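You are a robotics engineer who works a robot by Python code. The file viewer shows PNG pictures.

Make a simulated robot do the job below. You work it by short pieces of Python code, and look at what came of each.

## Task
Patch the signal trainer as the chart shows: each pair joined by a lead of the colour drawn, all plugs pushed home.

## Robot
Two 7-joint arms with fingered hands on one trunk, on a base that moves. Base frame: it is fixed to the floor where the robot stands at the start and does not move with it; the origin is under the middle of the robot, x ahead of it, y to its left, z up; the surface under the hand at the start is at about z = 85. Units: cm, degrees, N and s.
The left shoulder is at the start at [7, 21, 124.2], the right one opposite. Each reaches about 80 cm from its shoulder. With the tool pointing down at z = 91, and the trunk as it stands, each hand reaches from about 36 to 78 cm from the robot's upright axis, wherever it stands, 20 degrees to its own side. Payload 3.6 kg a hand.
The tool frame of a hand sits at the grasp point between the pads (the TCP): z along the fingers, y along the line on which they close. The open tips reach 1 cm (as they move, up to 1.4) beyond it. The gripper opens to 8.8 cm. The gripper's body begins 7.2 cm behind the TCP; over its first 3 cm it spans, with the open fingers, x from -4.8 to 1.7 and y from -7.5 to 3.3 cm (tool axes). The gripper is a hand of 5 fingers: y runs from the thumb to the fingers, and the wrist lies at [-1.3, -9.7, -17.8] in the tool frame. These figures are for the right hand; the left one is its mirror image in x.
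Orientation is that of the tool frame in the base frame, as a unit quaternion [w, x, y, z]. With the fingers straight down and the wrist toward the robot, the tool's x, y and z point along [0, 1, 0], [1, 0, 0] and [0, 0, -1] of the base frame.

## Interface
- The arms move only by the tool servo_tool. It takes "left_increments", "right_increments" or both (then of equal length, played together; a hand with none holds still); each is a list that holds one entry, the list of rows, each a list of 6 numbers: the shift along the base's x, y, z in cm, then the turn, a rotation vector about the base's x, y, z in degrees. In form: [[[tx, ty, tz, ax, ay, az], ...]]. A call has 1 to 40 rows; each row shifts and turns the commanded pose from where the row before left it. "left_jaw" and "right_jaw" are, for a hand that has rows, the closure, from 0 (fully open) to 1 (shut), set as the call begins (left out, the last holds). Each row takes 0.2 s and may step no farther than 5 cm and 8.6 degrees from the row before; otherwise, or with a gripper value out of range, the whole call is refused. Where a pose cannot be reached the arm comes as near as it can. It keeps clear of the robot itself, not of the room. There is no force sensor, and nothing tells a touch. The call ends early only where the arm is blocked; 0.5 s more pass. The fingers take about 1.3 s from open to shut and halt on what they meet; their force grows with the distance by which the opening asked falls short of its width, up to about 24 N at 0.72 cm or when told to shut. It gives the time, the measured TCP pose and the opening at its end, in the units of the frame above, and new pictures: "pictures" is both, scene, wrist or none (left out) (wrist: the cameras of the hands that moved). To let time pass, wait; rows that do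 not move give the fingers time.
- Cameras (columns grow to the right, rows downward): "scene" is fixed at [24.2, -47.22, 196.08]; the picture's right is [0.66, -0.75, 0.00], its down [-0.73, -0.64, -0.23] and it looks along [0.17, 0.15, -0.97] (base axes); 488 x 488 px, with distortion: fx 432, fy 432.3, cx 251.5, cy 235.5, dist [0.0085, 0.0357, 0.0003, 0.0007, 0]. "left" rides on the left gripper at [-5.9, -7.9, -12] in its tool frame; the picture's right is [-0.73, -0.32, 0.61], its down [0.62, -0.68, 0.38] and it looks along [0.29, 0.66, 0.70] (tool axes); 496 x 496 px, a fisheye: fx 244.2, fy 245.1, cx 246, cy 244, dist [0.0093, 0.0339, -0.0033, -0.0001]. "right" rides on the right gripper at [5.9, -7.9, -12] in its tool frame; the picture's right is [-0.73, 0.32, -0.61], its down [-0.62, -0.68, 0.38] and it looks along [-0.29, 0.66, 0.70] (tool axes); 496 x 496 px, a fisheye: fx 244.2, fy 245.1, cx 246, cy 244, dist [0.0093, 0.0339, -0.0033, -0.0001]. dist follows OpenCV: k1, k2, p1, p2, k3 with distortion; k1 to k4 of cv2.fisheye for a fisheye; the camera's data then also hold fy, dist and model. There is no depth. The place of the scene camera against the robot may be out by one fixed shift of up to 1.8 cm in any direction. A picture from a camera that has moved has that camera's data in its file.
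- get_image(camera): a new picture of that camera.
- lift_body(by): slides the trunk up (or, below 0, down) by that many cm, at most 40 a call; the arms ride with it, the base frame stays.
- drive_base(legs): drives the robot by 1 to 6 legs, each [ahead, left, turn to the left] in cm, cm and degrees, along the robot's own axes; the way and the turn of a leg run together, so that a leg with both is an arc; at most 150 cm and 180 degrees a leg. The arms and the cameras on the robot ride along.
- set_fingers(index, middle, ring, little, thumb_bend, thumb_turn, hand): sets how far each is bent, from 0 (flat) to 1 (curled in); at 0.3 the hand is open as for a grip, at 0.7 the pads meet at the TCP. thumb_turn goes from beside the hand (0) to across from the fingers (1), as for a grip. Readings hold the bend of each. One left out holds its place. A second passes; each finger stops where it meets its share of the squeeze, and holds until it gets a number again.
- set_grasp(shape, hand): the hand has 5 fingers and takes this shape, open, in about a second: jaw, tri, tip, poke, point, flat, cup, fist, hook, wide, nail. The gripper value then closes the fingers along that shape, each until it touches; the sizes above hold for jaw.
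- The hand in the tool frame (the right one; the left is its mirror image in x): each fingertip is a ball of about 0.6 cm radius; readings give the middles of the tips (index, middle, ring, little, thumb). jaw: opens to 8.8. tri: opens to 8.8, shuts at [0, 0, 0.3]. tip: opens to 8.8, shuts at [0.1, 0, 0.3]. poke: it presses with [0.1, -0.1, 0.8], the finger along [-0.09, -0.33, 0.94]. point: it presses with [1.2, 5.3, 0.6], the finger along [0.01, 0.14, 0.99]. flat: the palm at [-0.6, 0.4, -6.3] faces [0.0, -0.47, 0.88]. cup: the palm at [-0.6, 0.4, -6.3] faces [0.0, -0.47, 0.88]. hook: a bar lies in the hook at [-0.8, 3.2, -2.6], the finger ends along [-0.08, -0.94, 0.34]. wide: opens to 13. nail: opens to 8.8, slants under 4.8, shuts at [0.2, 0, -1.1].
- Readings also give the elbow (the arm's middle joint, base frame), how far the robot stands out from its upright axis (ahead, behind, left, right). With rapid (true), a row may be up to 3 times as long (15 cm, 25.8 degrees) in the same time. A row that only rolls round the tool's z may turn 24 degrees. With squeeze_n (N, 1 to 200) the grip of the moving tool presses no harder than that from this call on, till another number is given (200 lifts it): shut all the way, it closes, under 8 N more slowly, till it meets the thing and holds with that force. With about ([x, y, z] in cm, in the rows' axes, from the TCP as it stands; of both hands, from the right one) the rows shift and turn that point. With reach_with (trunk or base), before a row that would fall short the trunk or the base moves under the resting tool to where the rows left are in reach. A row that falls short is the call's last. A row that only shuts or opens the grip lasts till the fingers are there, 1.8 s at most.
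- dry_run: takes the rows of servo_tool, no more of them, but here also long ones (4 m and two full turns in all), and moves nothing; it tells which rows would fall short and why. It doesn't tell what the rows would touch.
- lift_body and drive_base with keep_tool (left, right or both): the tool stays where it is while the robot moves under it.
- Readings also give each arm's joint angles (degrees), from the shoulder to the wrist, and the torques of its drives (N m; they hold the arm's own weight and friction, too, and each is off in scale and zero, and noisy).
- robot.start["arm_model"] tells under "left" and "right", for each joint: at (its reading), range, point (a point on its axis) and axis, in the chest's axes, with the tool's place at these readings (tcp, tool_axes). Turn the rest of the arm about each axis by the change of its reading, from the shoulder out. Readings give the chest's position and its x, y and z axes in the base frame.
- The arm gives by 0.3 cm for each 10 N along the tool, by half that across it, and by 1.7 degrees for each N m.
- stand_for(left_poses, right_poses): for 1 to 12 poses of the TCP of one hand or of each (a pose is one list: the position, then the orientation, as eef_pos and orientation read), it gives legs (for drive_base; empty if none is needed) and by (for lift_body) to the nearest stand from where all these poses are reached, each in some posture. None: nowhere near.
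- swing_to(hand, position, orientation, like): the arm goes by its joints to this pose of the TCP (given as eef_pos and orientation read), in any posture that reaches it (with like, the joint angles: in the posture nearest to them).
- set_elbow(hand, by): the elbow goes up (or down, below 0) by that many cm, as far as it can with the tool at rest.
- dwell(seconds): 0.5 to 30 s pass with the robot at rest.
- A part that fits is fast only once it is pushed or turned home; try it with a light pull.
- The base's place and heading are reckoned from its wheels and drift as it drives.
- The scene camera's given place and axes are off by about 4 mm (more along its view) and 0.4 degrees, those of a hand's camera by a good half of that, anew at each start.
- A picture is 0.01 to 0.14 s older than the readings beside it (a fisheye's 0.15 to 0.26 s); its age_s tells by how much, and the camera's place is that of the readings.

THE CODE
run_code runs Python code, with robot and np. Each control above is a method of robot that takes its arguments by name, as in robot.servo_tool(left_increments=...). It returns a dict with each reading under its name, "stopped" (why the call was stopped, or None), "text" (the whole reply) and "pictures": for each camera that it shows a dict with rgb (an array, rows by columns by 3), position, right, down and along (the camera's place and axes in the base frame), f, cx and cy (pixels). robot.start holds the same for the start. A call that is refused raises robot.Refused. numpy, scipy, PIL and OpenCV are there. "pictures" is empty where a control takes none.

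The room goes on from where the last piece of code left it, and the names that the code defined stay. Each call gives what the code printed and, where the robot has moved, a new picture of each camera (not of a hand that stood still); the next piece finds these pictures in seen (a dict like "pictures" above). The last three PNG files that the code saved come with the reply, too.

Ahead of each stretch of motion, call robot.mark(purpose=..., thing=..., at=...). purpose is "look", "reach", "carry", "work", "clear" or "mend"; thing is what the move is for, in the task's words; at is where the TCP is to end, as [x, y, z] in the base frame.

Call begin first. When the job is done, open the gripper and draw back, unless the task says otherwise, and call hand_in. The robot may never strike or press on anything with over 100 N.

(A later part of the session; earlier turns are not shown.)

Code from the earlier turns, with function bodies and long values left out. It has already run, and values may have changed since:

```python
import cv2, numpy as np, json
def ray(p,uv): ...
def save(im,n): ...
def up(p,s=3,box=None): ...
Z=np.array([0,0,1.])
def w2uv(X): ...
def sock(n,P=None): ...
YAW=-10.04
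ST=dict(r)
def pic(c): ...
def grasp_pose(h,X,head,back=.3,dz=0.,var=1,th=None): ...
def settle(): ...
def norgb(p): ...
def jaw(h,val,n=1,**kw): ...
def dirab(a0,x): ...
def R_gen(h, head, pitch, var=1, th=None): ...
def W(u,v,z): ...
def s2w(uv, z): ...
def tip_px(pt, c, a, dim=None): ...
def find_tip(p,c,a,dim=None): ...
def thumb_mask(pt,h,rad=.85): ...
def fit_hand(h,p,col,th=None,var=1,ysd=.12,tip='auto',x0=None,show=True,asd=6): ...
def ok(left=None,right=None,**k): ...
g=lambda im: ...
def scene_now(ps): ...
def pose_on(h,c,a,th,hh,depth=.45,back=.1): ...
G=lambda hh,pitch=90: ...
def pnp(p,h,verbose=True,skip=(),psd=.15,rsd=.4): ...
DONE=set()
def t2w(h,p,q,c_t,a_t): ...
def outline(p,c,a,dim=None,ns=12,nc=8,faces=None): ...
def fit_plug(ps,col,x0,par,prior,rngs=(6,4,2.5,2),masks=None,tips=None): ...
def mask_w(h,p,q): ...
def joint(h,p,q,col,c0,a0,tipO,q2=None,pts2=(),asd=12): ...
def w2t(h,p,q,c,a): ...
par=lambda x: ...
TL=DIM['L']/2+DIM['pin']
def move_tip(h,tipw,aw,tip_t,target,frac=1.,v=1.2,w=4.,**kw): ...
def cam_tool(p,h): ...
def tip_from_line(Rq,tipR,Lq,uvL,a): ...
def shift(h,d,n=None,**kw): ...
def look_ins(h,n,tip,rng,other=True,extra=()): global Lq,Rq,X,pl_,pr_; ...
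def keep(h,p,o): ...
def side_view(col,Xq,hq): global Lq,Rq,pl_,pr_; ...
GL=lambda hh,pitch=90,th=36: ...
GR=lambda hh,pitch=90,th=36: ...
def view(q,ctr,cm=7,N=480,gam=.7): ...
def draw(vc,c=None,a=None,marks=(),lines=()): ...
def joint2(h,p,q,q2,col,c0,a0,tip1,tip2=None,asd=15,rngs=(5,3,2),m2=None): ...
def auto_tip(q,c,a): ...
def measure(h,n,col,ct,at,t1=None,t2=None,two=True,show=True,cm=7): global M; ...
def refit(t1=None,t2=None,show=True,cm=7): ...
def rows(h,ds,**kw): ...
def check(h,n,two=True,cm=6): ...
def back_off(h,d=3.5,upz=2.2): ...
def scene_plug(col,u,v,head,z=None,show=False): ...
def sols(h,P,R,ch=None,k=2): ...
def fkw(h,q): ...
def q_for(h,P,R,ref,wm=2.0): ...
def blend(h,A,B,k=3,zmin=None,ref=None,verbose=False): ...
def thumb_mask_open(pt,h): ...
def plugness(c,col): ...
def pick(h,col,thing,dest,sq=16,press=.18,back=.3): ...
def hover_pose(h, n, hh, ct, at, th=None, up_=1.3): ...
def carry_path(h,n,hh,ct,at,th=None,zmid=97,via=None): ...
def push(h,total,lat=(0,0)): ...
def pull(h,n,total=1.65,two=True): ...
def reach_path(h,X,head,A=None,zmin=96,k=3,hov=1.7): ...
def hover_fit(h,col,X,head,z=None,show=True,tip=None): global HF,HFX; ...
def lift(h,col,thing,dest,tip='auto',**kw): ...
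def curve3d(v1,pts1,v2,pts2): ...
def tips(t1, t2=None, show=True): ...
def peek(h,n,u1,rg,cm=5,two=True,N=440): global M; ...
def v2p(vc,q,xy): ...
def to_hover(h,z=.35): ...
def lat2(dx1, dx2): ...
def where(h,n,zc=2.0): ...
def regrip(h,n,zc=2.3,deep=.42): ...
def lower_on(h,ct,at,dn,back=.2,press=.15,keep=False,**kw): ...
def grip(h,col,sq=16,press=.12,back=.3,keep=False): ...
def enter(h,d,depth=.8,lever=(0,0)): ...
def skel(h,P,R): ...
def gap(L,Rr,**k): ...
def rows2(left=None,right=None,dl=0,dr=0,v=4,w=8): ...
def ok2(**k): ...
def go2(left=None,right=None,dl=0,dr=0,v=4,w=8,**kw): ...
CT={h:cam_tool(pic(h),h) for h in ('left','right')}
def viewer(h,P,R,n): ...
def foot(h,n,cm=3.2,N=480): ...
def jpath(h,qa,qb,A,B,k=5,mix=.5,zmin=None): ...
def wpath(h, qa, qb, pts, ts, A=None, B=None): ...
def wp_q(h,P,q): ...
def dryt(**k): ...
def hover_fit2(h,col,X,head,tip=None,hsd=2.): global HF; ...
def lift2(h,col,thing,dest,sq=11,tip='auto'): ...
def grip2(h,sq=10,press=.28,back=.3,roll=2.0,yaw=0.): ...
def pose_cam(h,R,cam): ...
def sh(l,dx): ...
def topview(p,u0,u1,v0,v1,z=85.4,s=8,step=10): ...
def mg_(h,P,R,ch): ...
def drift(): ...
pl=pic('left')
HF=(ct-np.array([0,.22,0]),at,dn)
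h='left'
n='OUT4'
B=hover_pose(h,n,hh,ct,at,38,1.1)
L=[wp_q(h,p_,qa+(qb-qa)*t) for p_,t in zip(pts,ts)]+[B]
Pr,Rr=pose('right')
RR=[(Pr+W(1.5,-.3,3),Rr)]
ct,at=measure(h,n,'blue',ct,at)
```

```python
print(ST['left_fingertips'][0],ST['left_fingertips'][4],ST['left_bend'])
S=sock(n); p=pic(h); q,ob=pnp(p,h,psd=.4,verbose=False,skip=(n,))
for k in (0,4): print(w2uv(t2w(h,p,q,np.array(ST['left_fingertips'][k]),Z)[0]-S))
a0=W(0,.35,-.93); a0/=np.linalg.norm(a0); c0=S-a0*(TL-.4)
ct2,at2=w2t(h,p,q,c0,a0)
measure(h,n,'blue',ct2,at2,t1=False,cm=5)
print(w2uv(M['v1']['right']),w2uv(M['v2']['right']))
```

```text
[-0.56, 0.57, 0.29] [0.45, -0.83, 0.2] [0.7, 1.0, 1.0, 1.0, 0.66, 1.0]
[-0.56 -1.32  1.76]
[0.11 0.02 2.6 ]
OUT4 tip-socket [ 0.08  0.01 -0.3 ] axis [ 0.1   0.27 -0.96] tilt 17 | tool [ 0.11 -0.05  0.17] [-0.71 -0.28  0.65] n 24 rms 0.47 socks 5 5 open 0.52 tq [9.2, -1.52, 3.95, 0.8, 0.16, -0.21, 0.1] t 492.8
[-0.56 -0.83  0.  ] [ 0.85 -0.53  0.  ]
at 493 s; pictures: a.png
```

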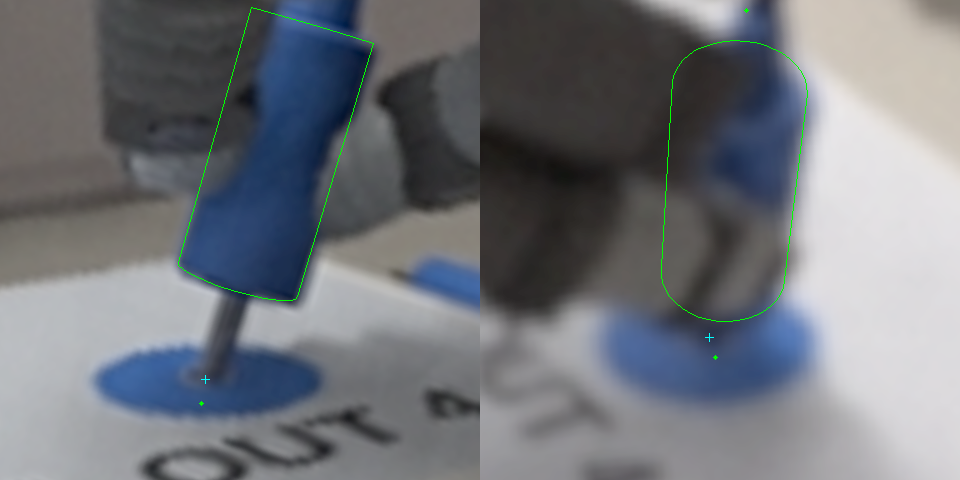

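```python
rows(h,[W(.08,.25,.2),W(.08,.25,.06),W(.04,.15,0)]); save(check(h,n),'a.png')
print(ST['left_fingertips'][0],ST['left_fingertips'][4])
```

```text
OUT4 open 0.36 tq [11.76, -0.3, 4.77, 1.07, -0.05, -0.18, 0.0] z 92.56 t 494.0
[-0.14, 0.65, 0.43] [0.27, -0.99, 0.24]
at 494 s; pictures: scene, left, a.png
```

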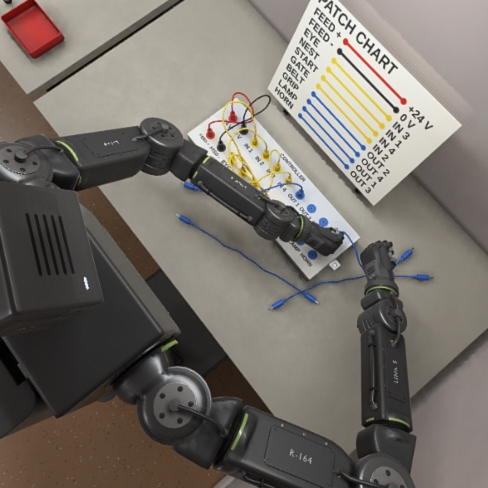

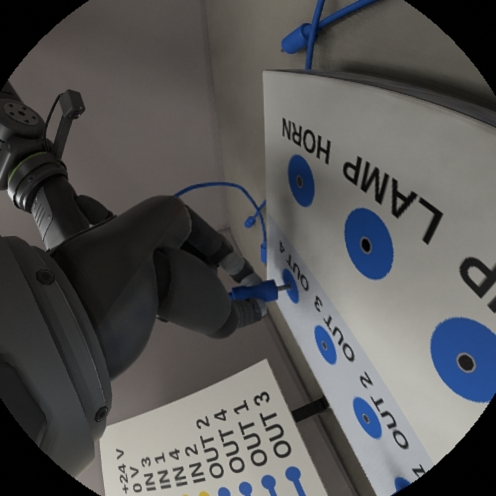

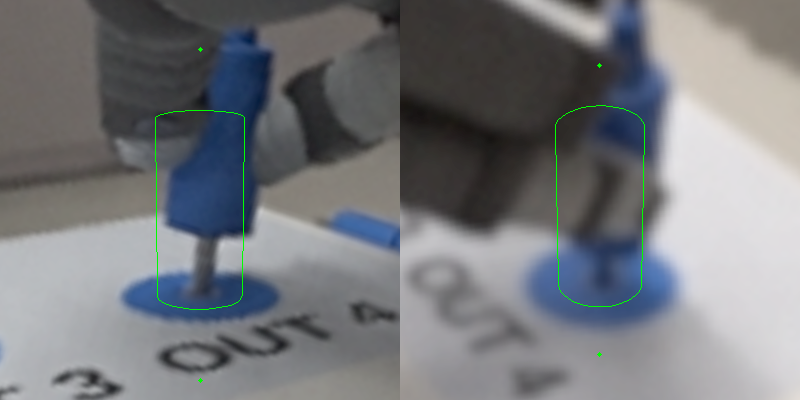

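```python
rows(h,[W(0,.2,0),W(-.03,.15,-.15),W(0,0,-.25),W(0,0,-.25)]); save(check(h,n),'a.png')
print(ST['left_fingertips'][0],ST['left_fingertips'][4])
```

```text
OUT4 open 0.36 tq [9.97, -1.0, 4.26, 0.7, -0.03, -0.33, 0.06] z 92.2 t 495.1
[-0.06, 0.67, 0.41] [0.13, -0.95, 0.2]
at 495 s; pictures: scene, left, a.png
```

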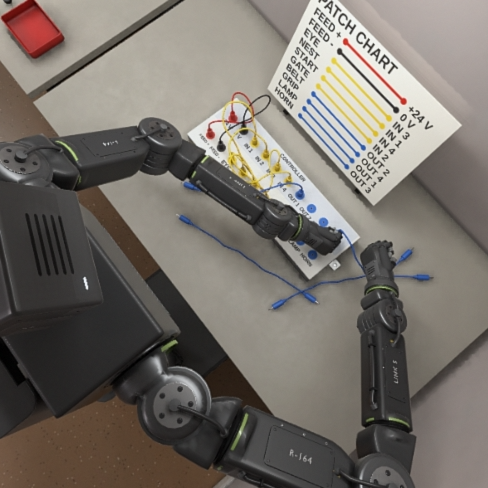

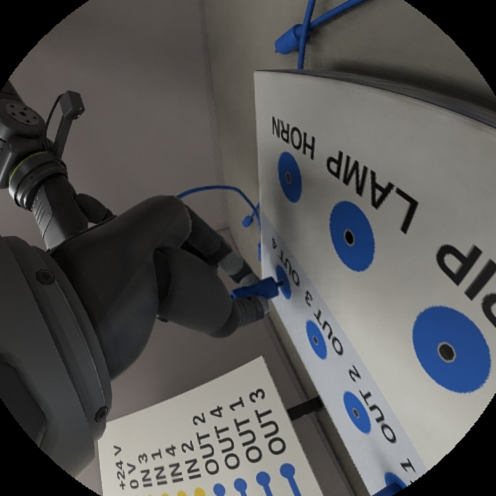

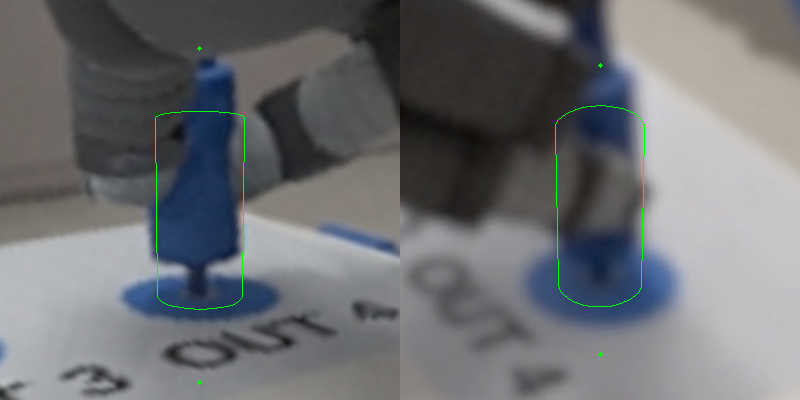

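```python
push(h,1.9,(0,-.05)); save(check(h,n),'a.png'); save(foot(h,n,N=400),'b.png')
```

```text
OUT4 open 0.11 tq [2.36, 2.63, -0.68, -3.42, 1.22, -1.63, 0.28] z 90.83 t 496.2
at 496 s; pictures: scene, left, a.png, b.png
```

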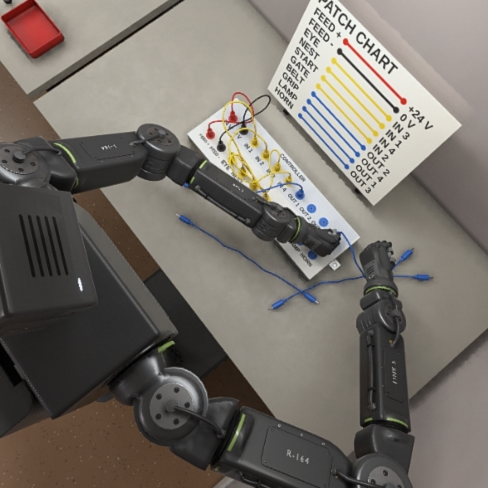

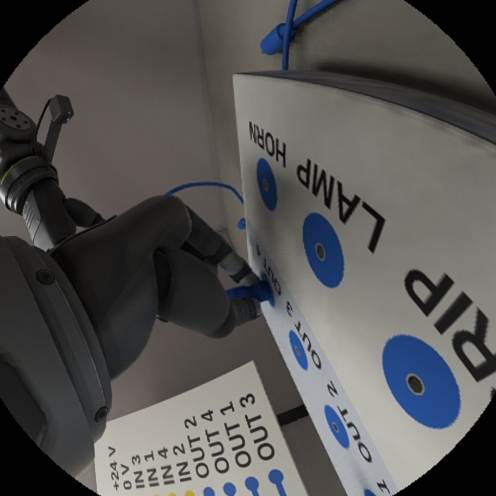

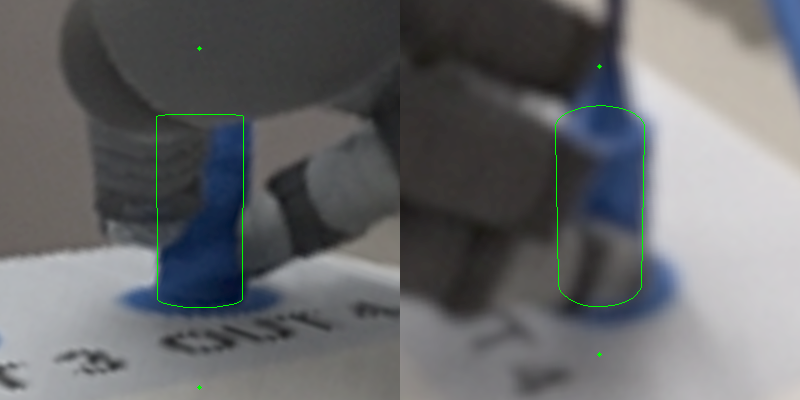

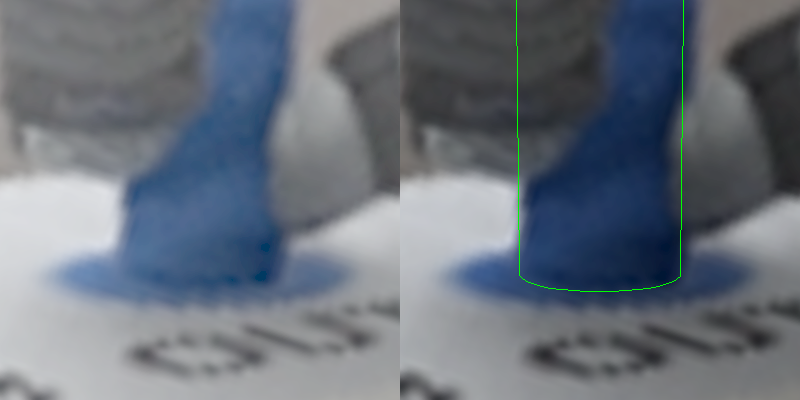

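```python
save(pull(h,n,1.6),'a.png'); save(foot(h,n,N=400),'b.png'); print(ST['left_fingertips'][0],ST['left_fingertips'][4])
```

```text
OUT4 open 0.21 tq [15.1, -1.96, 7.31, 2.36, -0.8, 0.07, -0.12] z 91.41 t 497.4
[-0.2, 0.79, 0.52] [0.23, -0.92, 0.13]
at 497 s; pictures: scene, left, a.png, b.png
```

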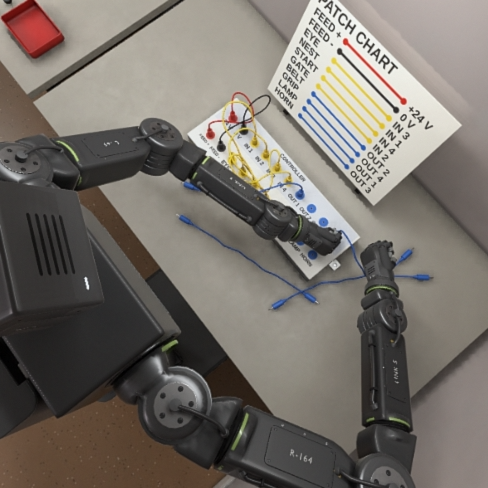

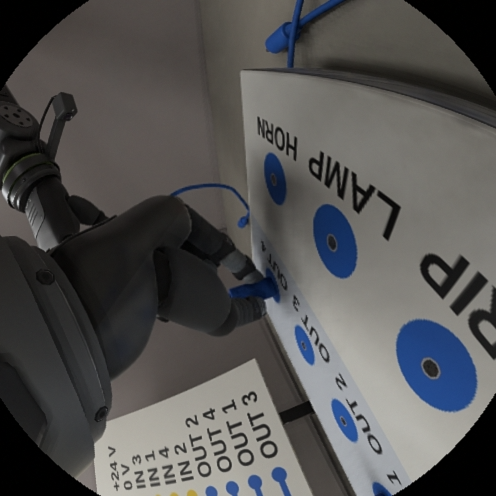

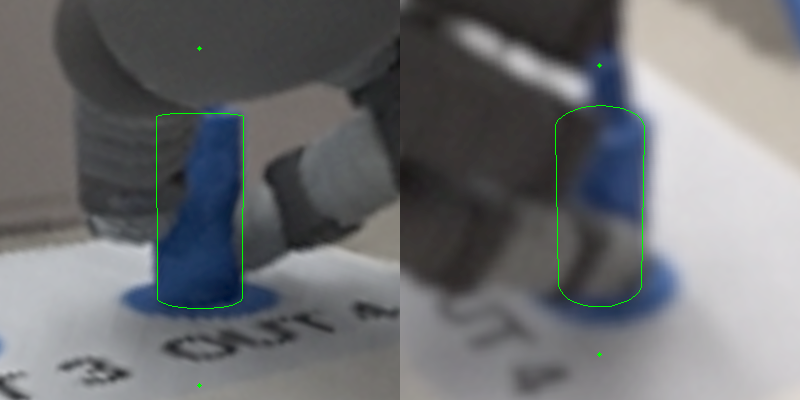

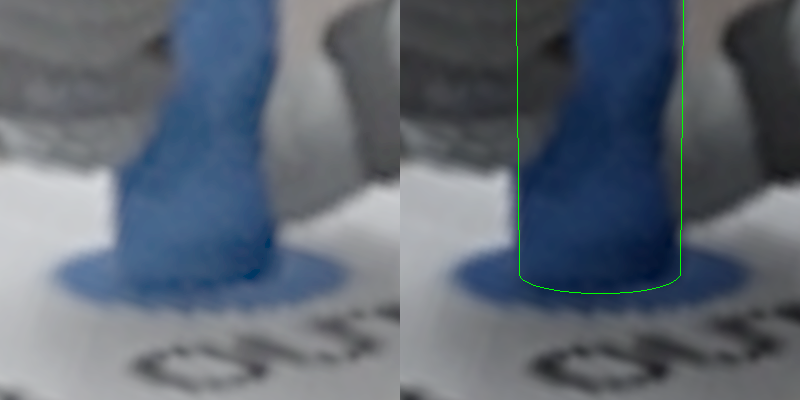

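```python
DONE.add('OUT4')
X4,H4=scene_plug('blue',42.3,-40.3,170,show=True)
X2,H2=scene_plug('blue',49.6,-44.4,-75)
Pg,Rg=grasp_pose('left',X4,H4,back=.3,th=38); print(w2uv(Pg),sols('left',Pg+1.9*Z,Rg))
A=back_off('left'); qa=np.array(ST['left_joint angles']); qb=q_for('left',Pg+1.9*Z,Rg,np.array([50.7,-13.2,-90.4,42.6,111.4,-72.3,-51.8])); print(qa,qb)
pts=[W(53,-37,96.5),W(46,-38.8,95.5),W(43,-40,91.5)]; ts=[.3,.65,.93]
L=[A]+[wp_q('left',p_,qa+(qb-qa)*t) for p_,t in zip(pts,ts)]+[(Pg+1.9*Z,Rg)]
print(w2uv(A[0])); ok2(left=L,v=4,w=8)
```

```text
plug uvz [ 42.04 -40.34  85.76] head(table) 171.8 n 34 rms 0.11 sd [0.03 0.02 0.02 1.63]
plug uvz [ 49.49 -44.19  85.76] head(table) -73.1 n 33 rms 0.11 sd [0.02 0.03 0.02 1.67]
[ 42.5  -40.41  85.97] [[53, -14, -93, 39, 116, -66, -48, 9], [53, -14, -93, 39, -64, 66, 132, 9]]
[ 47.2   7.8 -86.5  77.9   1.9 -29.2  -9.5] [ 50.95 -14.1  -88.92  39.45 111.31 -67.42 -47.66]
[ 60.03 -36.16  93.61]
rows 16 gap [12, 12, 13, 13, 14, 15, 15, 15, 15, 15, 14, 14, 15, 15, 15, 15, 16]
every row is in reach
at 497 s; pictures: scene, a.png
```

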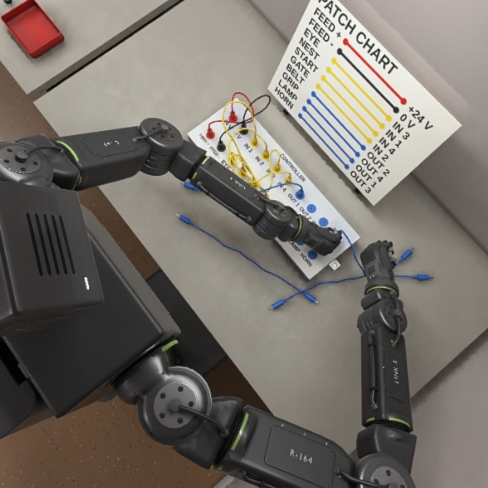

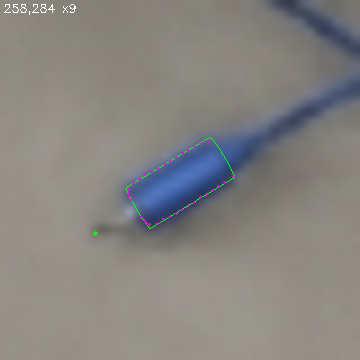

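```python
Pg,Rg=grasp_pose('left',X4,169+YAW,back=.3,th=34)
qb=q_for('left',Pg+1.9*Z,Rg,np.array([50.7,-13.2,-90.4,42.6,111.4,-72.3,-51.8])); print(qb)
L=[A]+[wp_q('left',p_,qa+(qb-qa)*t) for p_,t in zip(pts,ts)]+[(Pg+1.9*Z,Rg)]
r=dryt(left=L,v=4,w=8); print(r); assert r.startswith('OK')
robot.mark(purpose='clear',thing='blue plug in OUT 4',at=[float(x) for x in A[0]])
jaw('left',.71)
robot.mark(purpose='reach',thing='blue lead plug for OUT 3',at=[float(x) for x in Pg])
go2(left=L,v=4,w=8)
hover_fit('left','blue',X4,H4)
```

```text
[ 51.33 -13.13 -89.17  43.36 107.96 -66.21 -47.77]
OK 15
left open 2.63 tips [-0.03, 1.96, 0.44] [0.1, -1.96, 0.23] bend [0.57, 0.93, 0.96, 0.97, 0.57, 1.0] None
left rows 15 err [-0.01  0.18 -0.15] 0.19 open 2.62 q [51.2, -12.5, -90.1, 44.5, 108.7, -65.4, -47.5]
plug [ 42.18 -40.54  85.69] head 168.6 tool [1.02 0.38 1.81] n 22 rms 0.28 tip [290.71 288.06]
at 503 s; pictures: scene, left, a.png
```

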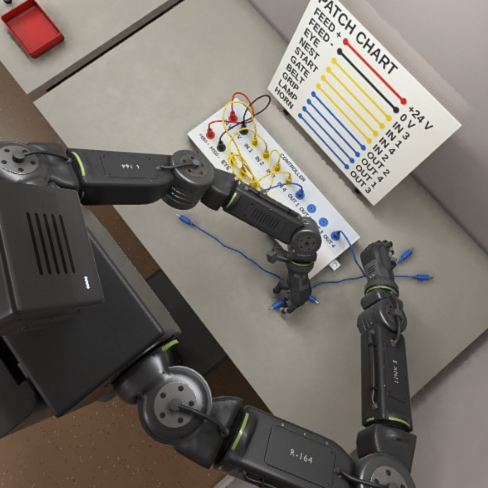

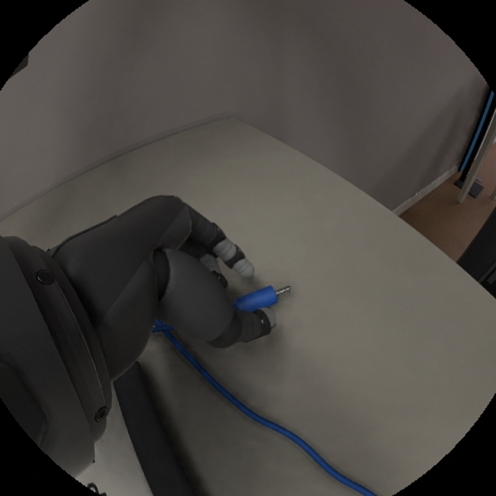

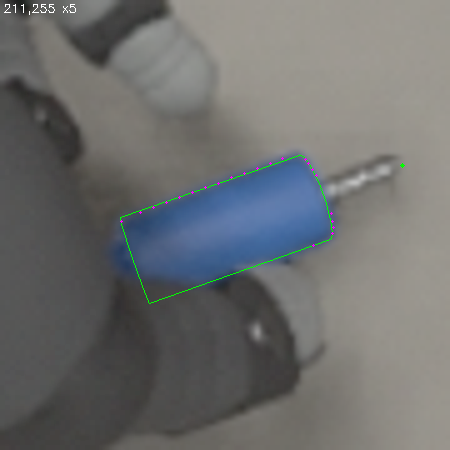

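```python
ct,at,dn=HF; HF=(ct-np.array([0,.12,0]),at,dn)
im=grip2('left',press=.22,back=.3,roll=1); save(im,'b.png')
```

```text
left rows 5 err [-0.02 -0.18  0.21] 0.63 open 2.66 q [49.3, -17.1, -88.9, 34.2, 109.0, -66.8, -54.2]
dtq [-4.26  0.26 -3.19 -1.16 -0.85  0.2  -0.1 ] z 85.88 y dip 0.018961319124837287
left open 0.0 tips [-0.06, 0.7, 0.4] [-0.22, -1.41, 0.29] bend [0.63, 0.93, 0.95, 0.96, 0.66, 1.0] None
open 0.0 dtq [-3.76  1.39 -2.52 -1.19 -1.02  0.29 -0.15]
at 505 s; pictures: scene, left, b.png
```

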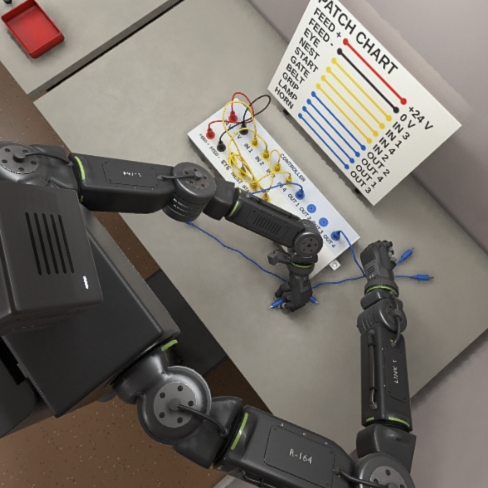

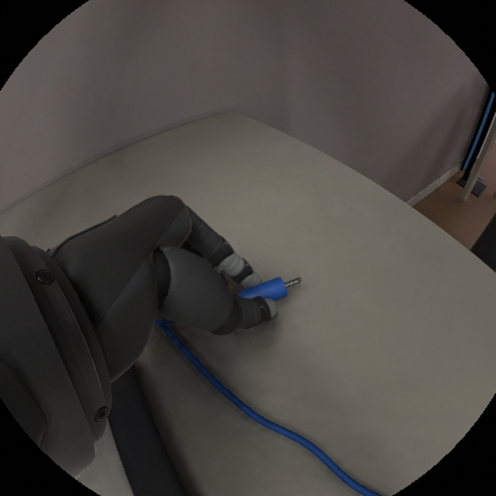

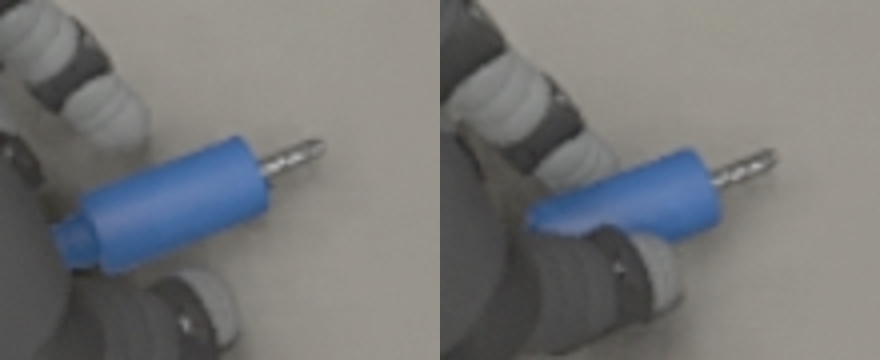

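```python
TH=34
ct,at=lift2('left','blue','blue lead plug for OUT 3','OUT3',sq=12); TH=38
p=pic('left'); save(g(up(p,8,(220,250,320,340))),'b.png'); print(ST['left_bend'])
```

```text
open 0.73 [-0.11, 0.79, 0.32] [-0.22, -1.32, 0.32]
in hand c [-0.26 -0.21  0.44] a [-0.8   0.05  0.59] dang [-2.36  2.91] n 24 rms 0.24 | ahead 0.29, outward -0.02, y -0.22 sd [0.03 0.06 0.1  0.94 0.64] tip [298.79 277.6 ]
[0.67, 1.0, 1.0, 1.0, 0.65, 1.0]
at 507 s; pictures: scene, left, a.png, b.png
```

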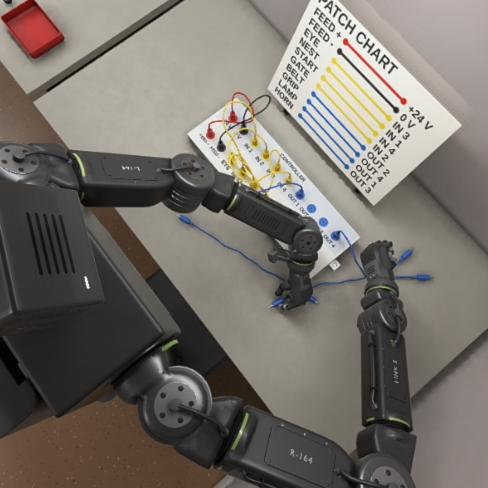

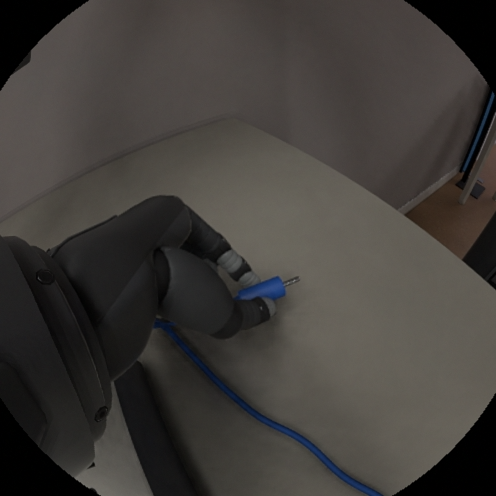

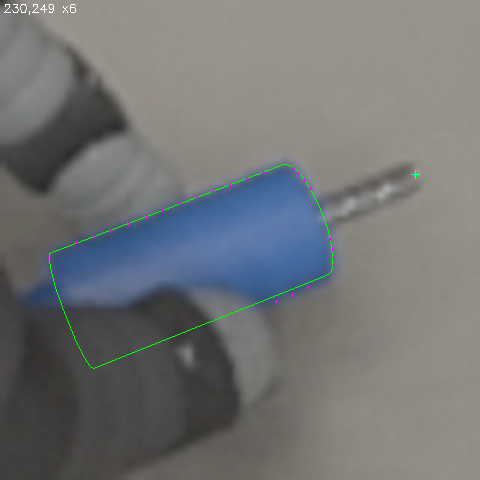

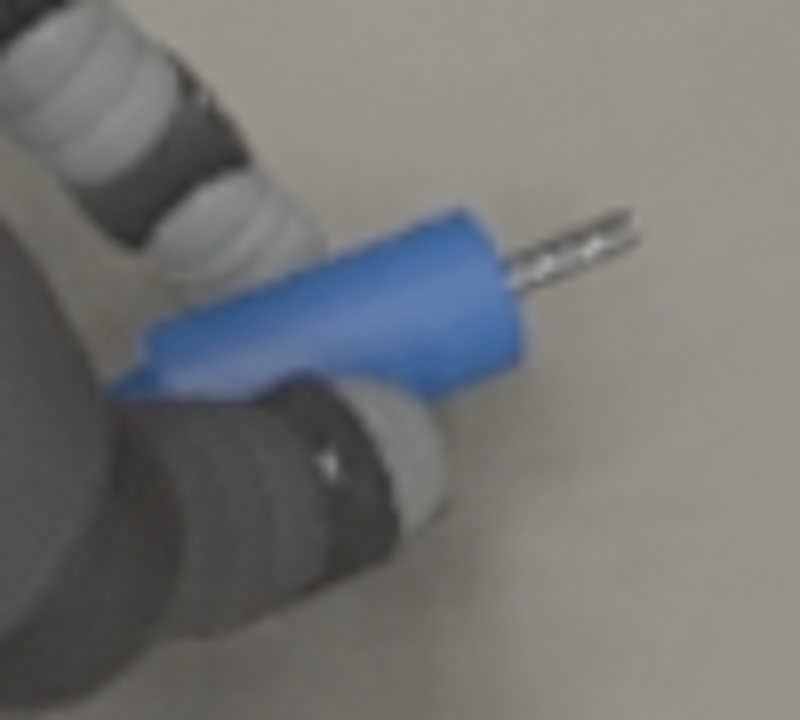

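```python
h='left'; n='OUT3'; hh=-3
ct=np.array([-.3,-.35,.28]); at=np.array([-.81,-.05,.58]); at/=np.linalg.norm(at)
B=hover_pose(h,n,hh,ct,at,36,1.15); B=(B[0]+W(0,-.3,0),B[1]); qa=np.array(ST['left_joint angles']); qb=q_for(h,*B,np.array([50,10,-86,84,7,-33,-11.]))
pts=[W(43.2,-39.3,92.5),W(47.5,-36.5,97),W(54.5,-33.5,98.5),W(61,-32,97)]; ts=[.1,.35,.65,.92]
L=[wp_q(h,p_,qa+(qb-qa)*t) for p_,t in zip(pts,ts)]+[B]
r=dryt(left=L,v=3.6,w=8); print(r,qb); assert r.startswith('OK')
robot.mark(purpose='carry',thing='blue lead plug for OUT 3',at=[float(x) for x in B[0]])
go2(left=L,v=3.6,w=8)
ct,at=measure(h,n,'blue',ct,at)
save(topview(scene_now(pic('scene')),30,85,-68,-20,s=14,step=5),'b.png')
```

```text
OK 15 [ 48.51  15.15 -85.26  88.34   0.88 -33.6   -8.43]
left rows 15 err [-0.11 -0.12  0.55] 0.11 open 0.62 q [48.8, 15.8, -85.6, 90.2, 1.2, -34.7, -8.3]
OUT3 tip-socket [-0.32 -0.18  1.57] axis [-0.07  0.05 -1.  ] tilt 5 | tool [-0.36 -0.34  0.24] [-0.85 -0.05  0.52] n 30 rms 0.54 socks 5 6 open 0.62 tq [11.9, -2.57, 6.36, 3.32, -0.47, 0.57, 0.0] t 510.1
at 511 s; pictures: scene, left, a.png, b.png
```

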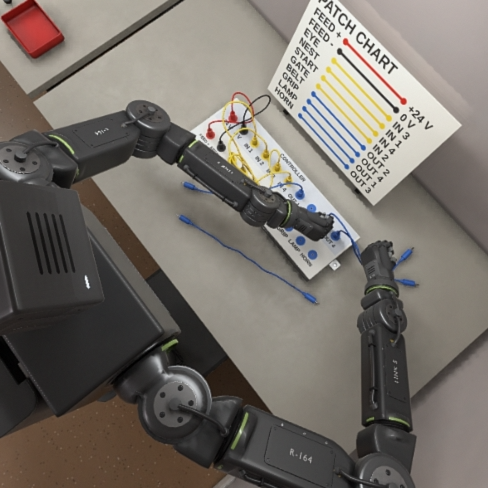

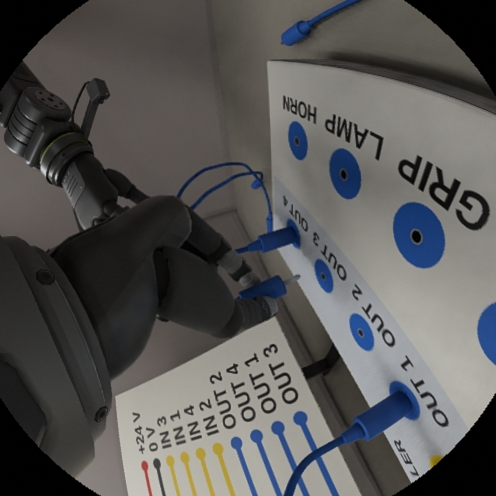

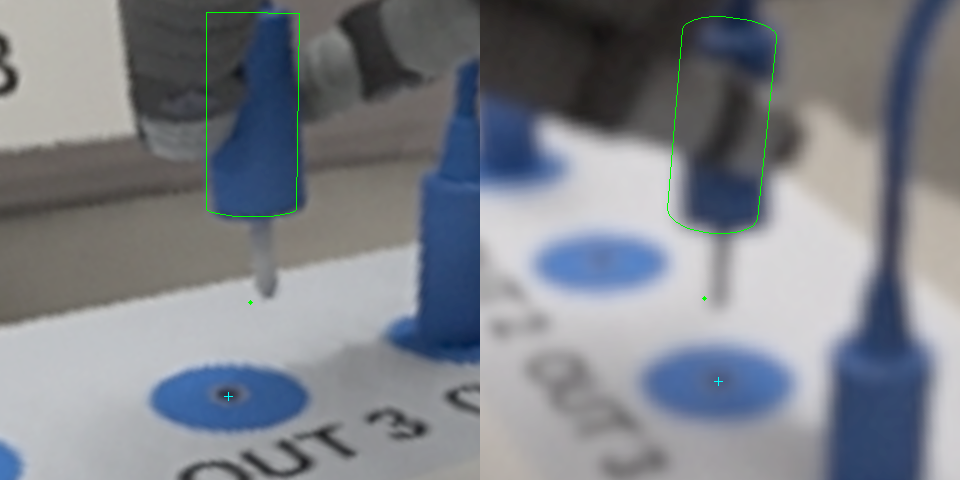

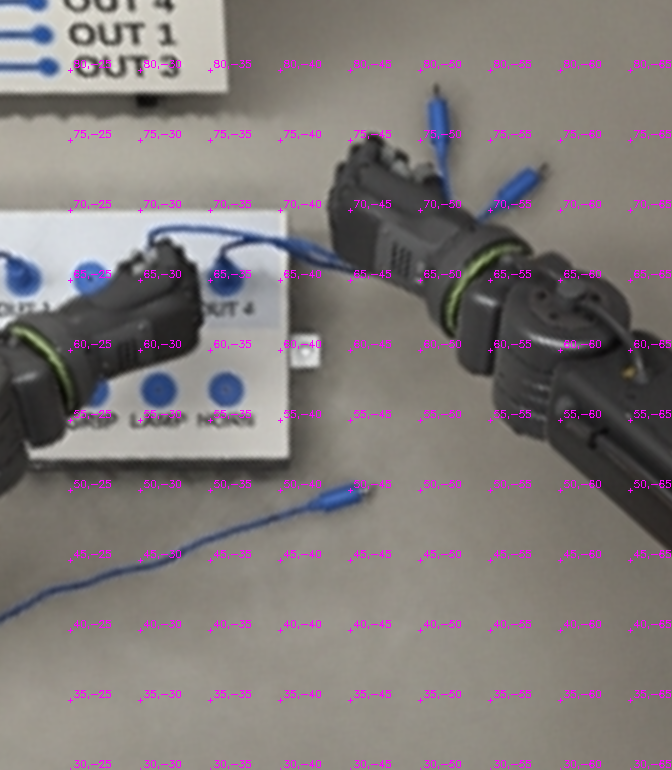

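```python
tips((266,297),(719,308))
to_hover(h,.3); peek(h,n,M['t1'],M['rg'])
```

```text
tip-socket [-0.24 -0.52  1.57] range 16.28 [299.57 275.69]
OUT3 tip-socket [0.04 0.02 0.16] socks 6 6 open 0.6 tq [12.06, -2.07, 6.23, 3.37, -0.36, 0.66, -0.02] t 511.7
at 512 s; pictures: scene, left, a.png
```

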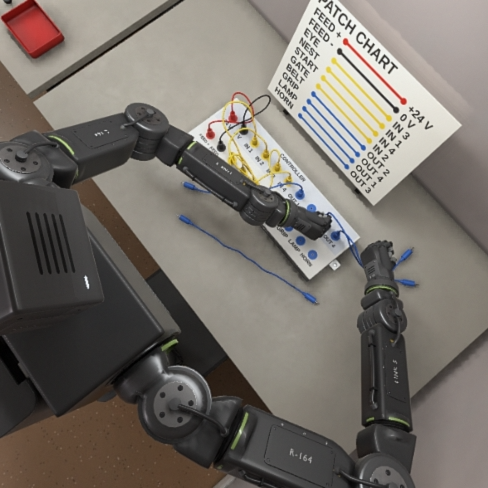

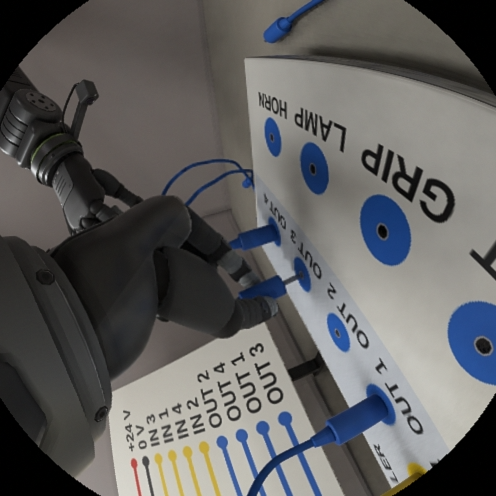

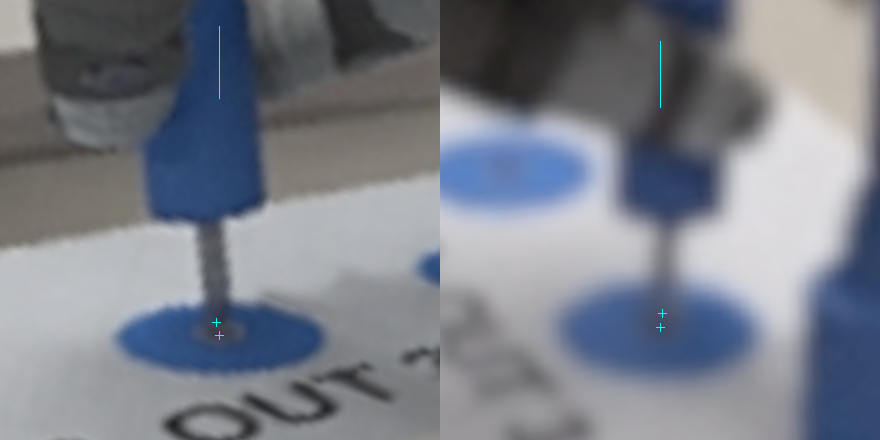

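```python
robot.mark(purpose='work',thing='blue plug into OUT 3',at=[float(x) for x in sock(n)+[0,0,1.9]])
enter(h,np.r_[lat2(-2,2),-.16],depth=.8,lever=(-.12,0)); save(check(h,n),'a.png'); print(ST['left_fingertips'][0],ST['left_fingertips'][4])
```

```text
corr uv [-0.03 -0.01]
OUT3 open 0.67 tq [9.69, -0.78, 4.11, 1.89, 0.0, 0.16, 0.15] z 92.48 t 513.3
[-0.24, 0.78, 0.42] [-0.23, -1.19, 0.29]
at 514 s; pictures: scene, left, a.png
```

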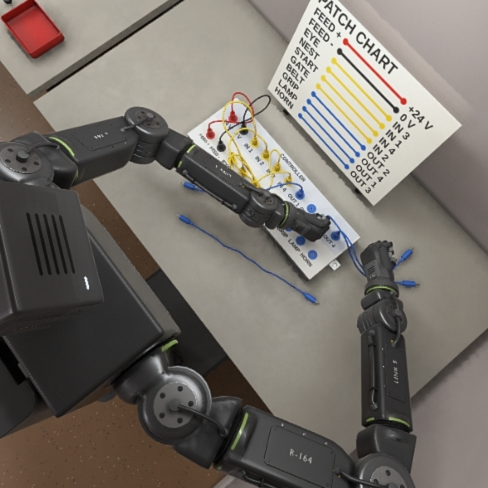

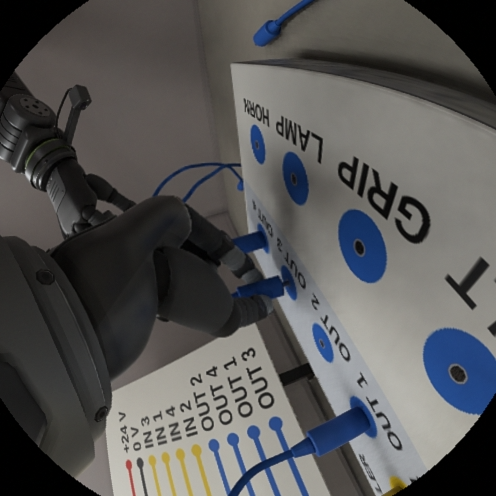

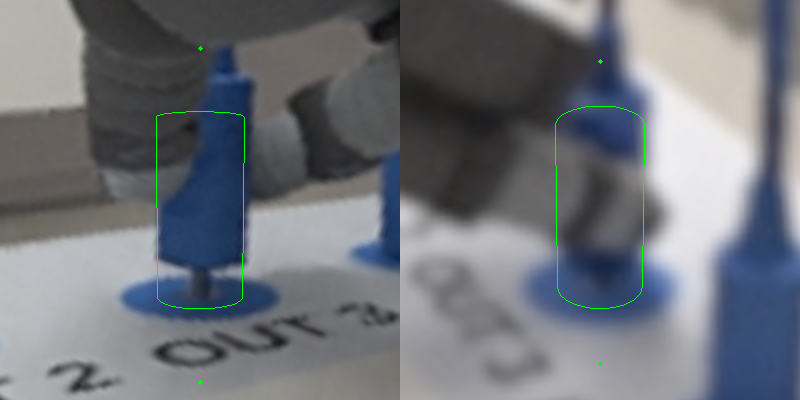

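```python
push(h,1.85,(0,.06)); save(check(h,n),'a.png'); save(foot(h,n,N=400),'b.png')
```

```text
OUT3 open 0.44 tq [2.22, 2.45, -0.68, -2.26, 1.29, -1.06, 0.34] z 91.17 t 515.5
at 516 s; pictures: scene, left, a.png, b.png
```

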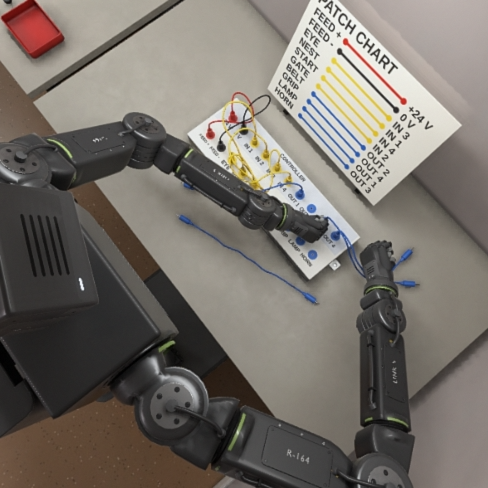

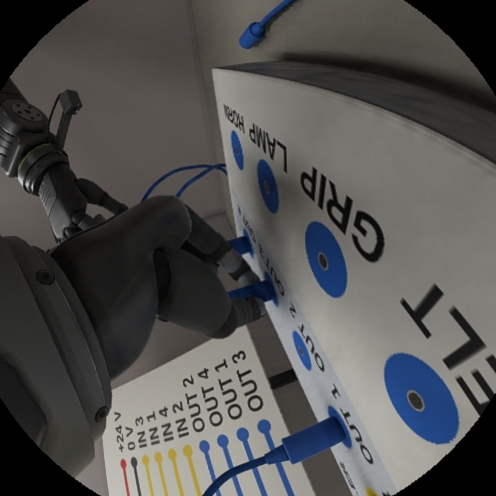

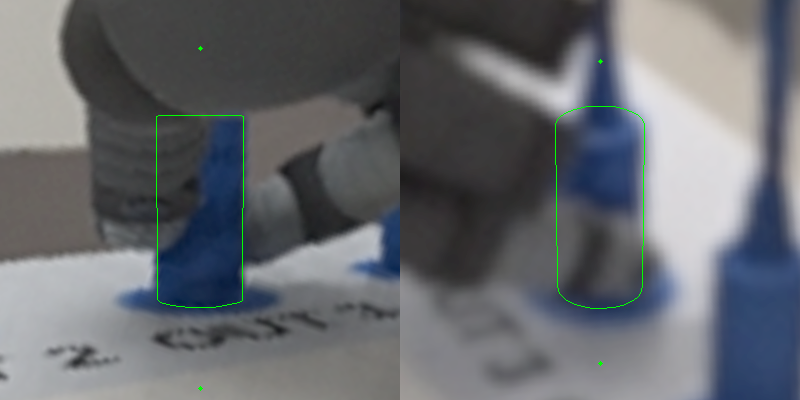

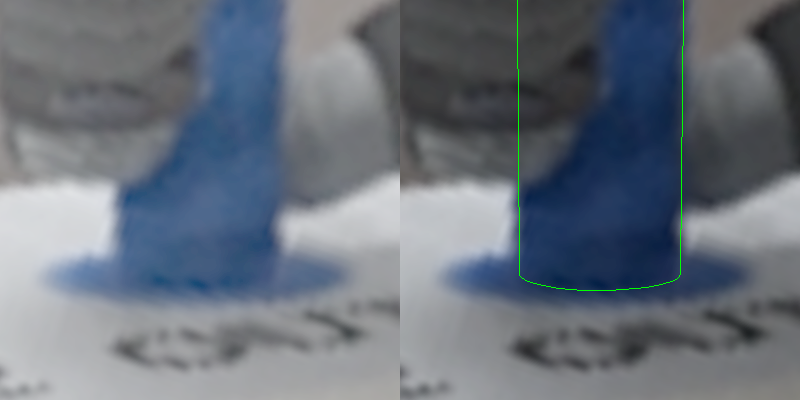

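```python
save(pull(h,n,1.6),'a.png'); save(foot(h,n,N=400),'b.png')
save(topview(scene_now(pic('scene')),25,85,-68,8,s=11,step=10),'c.png')
```

```text
OUT3 open 0.57 tq [16.54, -2.52, 9.22, 4.74, -1.32, 0.8, -0.23] z 91.85 t 516.7
at 517 s; pictures: scene, left, a.png, b.png, c.png
```

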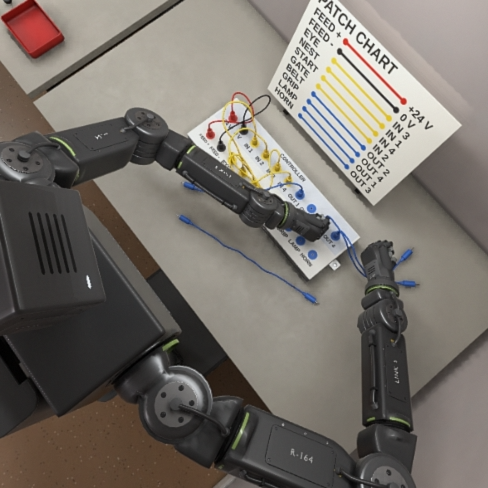

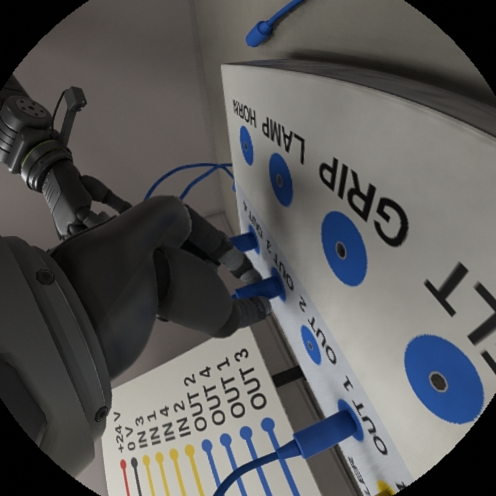

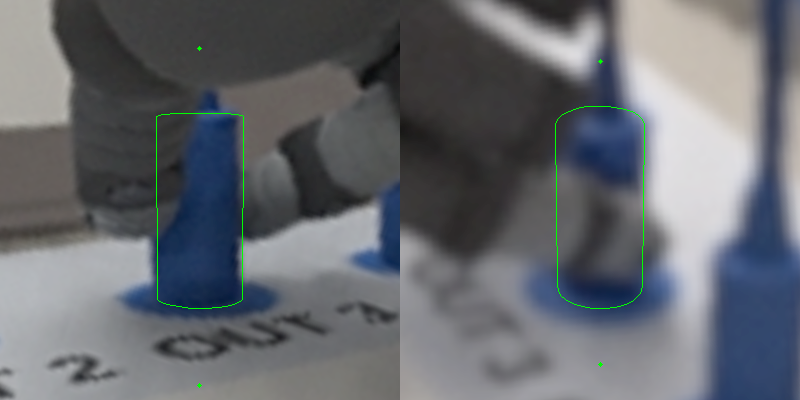

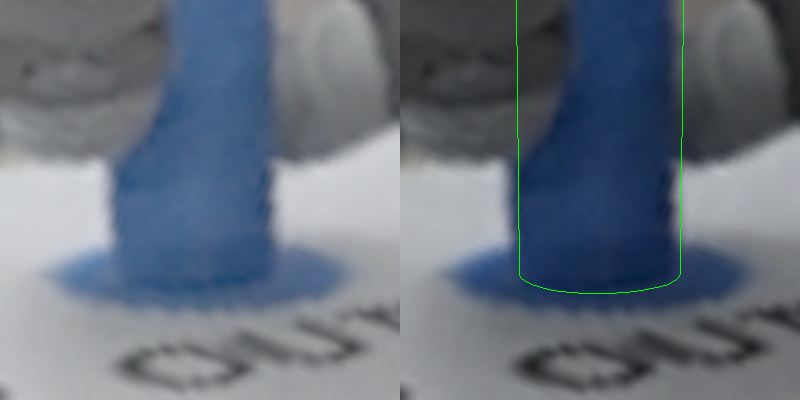

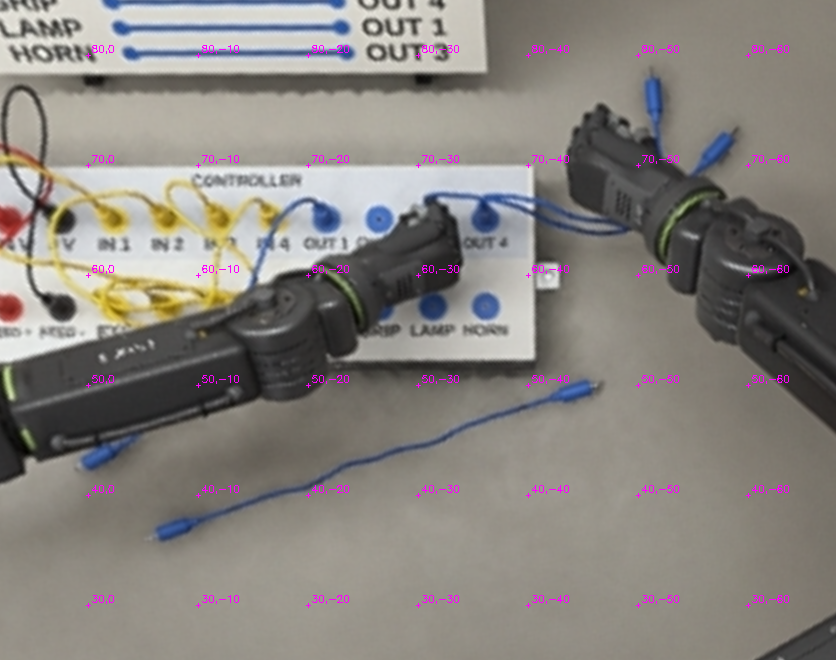

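```python
DONE.add('OUT3')
pt=cam_tool(pl,'left')
for uv in [(244,268),(227,252),(205,232),(190,220),(170,210)]:
    d=ray(pt,uv)[0]; 
    print(uv,[np.round(pt['position']+d*((x-pt['position'][0])/d[0]),2) for x in (-.2,-.6)])
X2,H2=scene_plug('blue',49.5,-44.2,-73)
for hd_ in (-73,-62,-50):
    Pg,Rg=grasp_pose('left',X2,hd_+YAW,back=.3,th=36); print(hd_,sols('left',Pg+1.9*Z,Rg))
for hh in (-10,0,10,20):
    B=hover_pose('left','OUT2',hh,ct,at,36,1.1); print(hh,sols('left',*B), w2uv(B[0]+B[1]@CT['left']['position']))
save(g(up(pl,6,(150,180,290,320))),'a.png')
pr_=pic('right'); save(g(up(pr_,4,(130,0,370,200))),'b.png')
```

```text
(244, 268) [array([-0.2 ,  1.65, -0.34]), array([-0.6 ,  0.99, -1.16])]
(227, 252) [array([-0.2 ,  2.46, -1.71]), array([-0.6 ,  1.75, -2.44])]
(205, 232) [array([-0.2 ,  3.34, -3.44]), array([-0.6 ,  2.57, -4.04])]
(190, 220) [array([-0.2 ,  3.72, -4.62]), array([-0.6 ,  2.92, -5.14])]
(170, 210) [array([-0.2 ,  3.52, -6.21]), array([-0.6 ,  2.74, -6.62])]
plug uvz [ 49.45 -44.24  85.76] head(table) -72.4 n 34 rms 0.13 sd [0.02 0.03 0.02 1.66]
-73 [[19, -8, -74, 79, -27, -64, 113, 15], [13, -10, -68, 79, 148, 61, -73, 13]]
-62 [[14, -14, -71, 74, -37, -70, 119, 9], [14, -14, -71, 74, 143, 70, -61, 9]]
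-50 [[15, -20, -73, 66, -41, -78, 131, 3], [15, -20, -73, 66, 139, 78, -49, 3]]
-10 [[57, 25, -94, 93, 4, -22, -5, 48], [17, 8, -38, 93, -144, 41, 93, 20]] [ 52.03 -17.59  96.71]
0 [[50, 23, -87, 94, -2, -34, -3, 46], [5, -11, -21, 94, -161, 46, 83, 3]] [ 50.55 -19.76  96.71]
10 [[29, 14, -62, 94, -6, -43, -22, 37], [66, 17, -109, 94, 171, 49, -151, -7]] [ 49.47 -22.15  96.71]
20 [[24, 8, -58, 93, -18, -50, -18, 31], [13, -1, -43, 93, 162, 46, 143, 2]] [ 48.82 -24.7   96.71]
at 517 s; pictures: a.png, b.png
```

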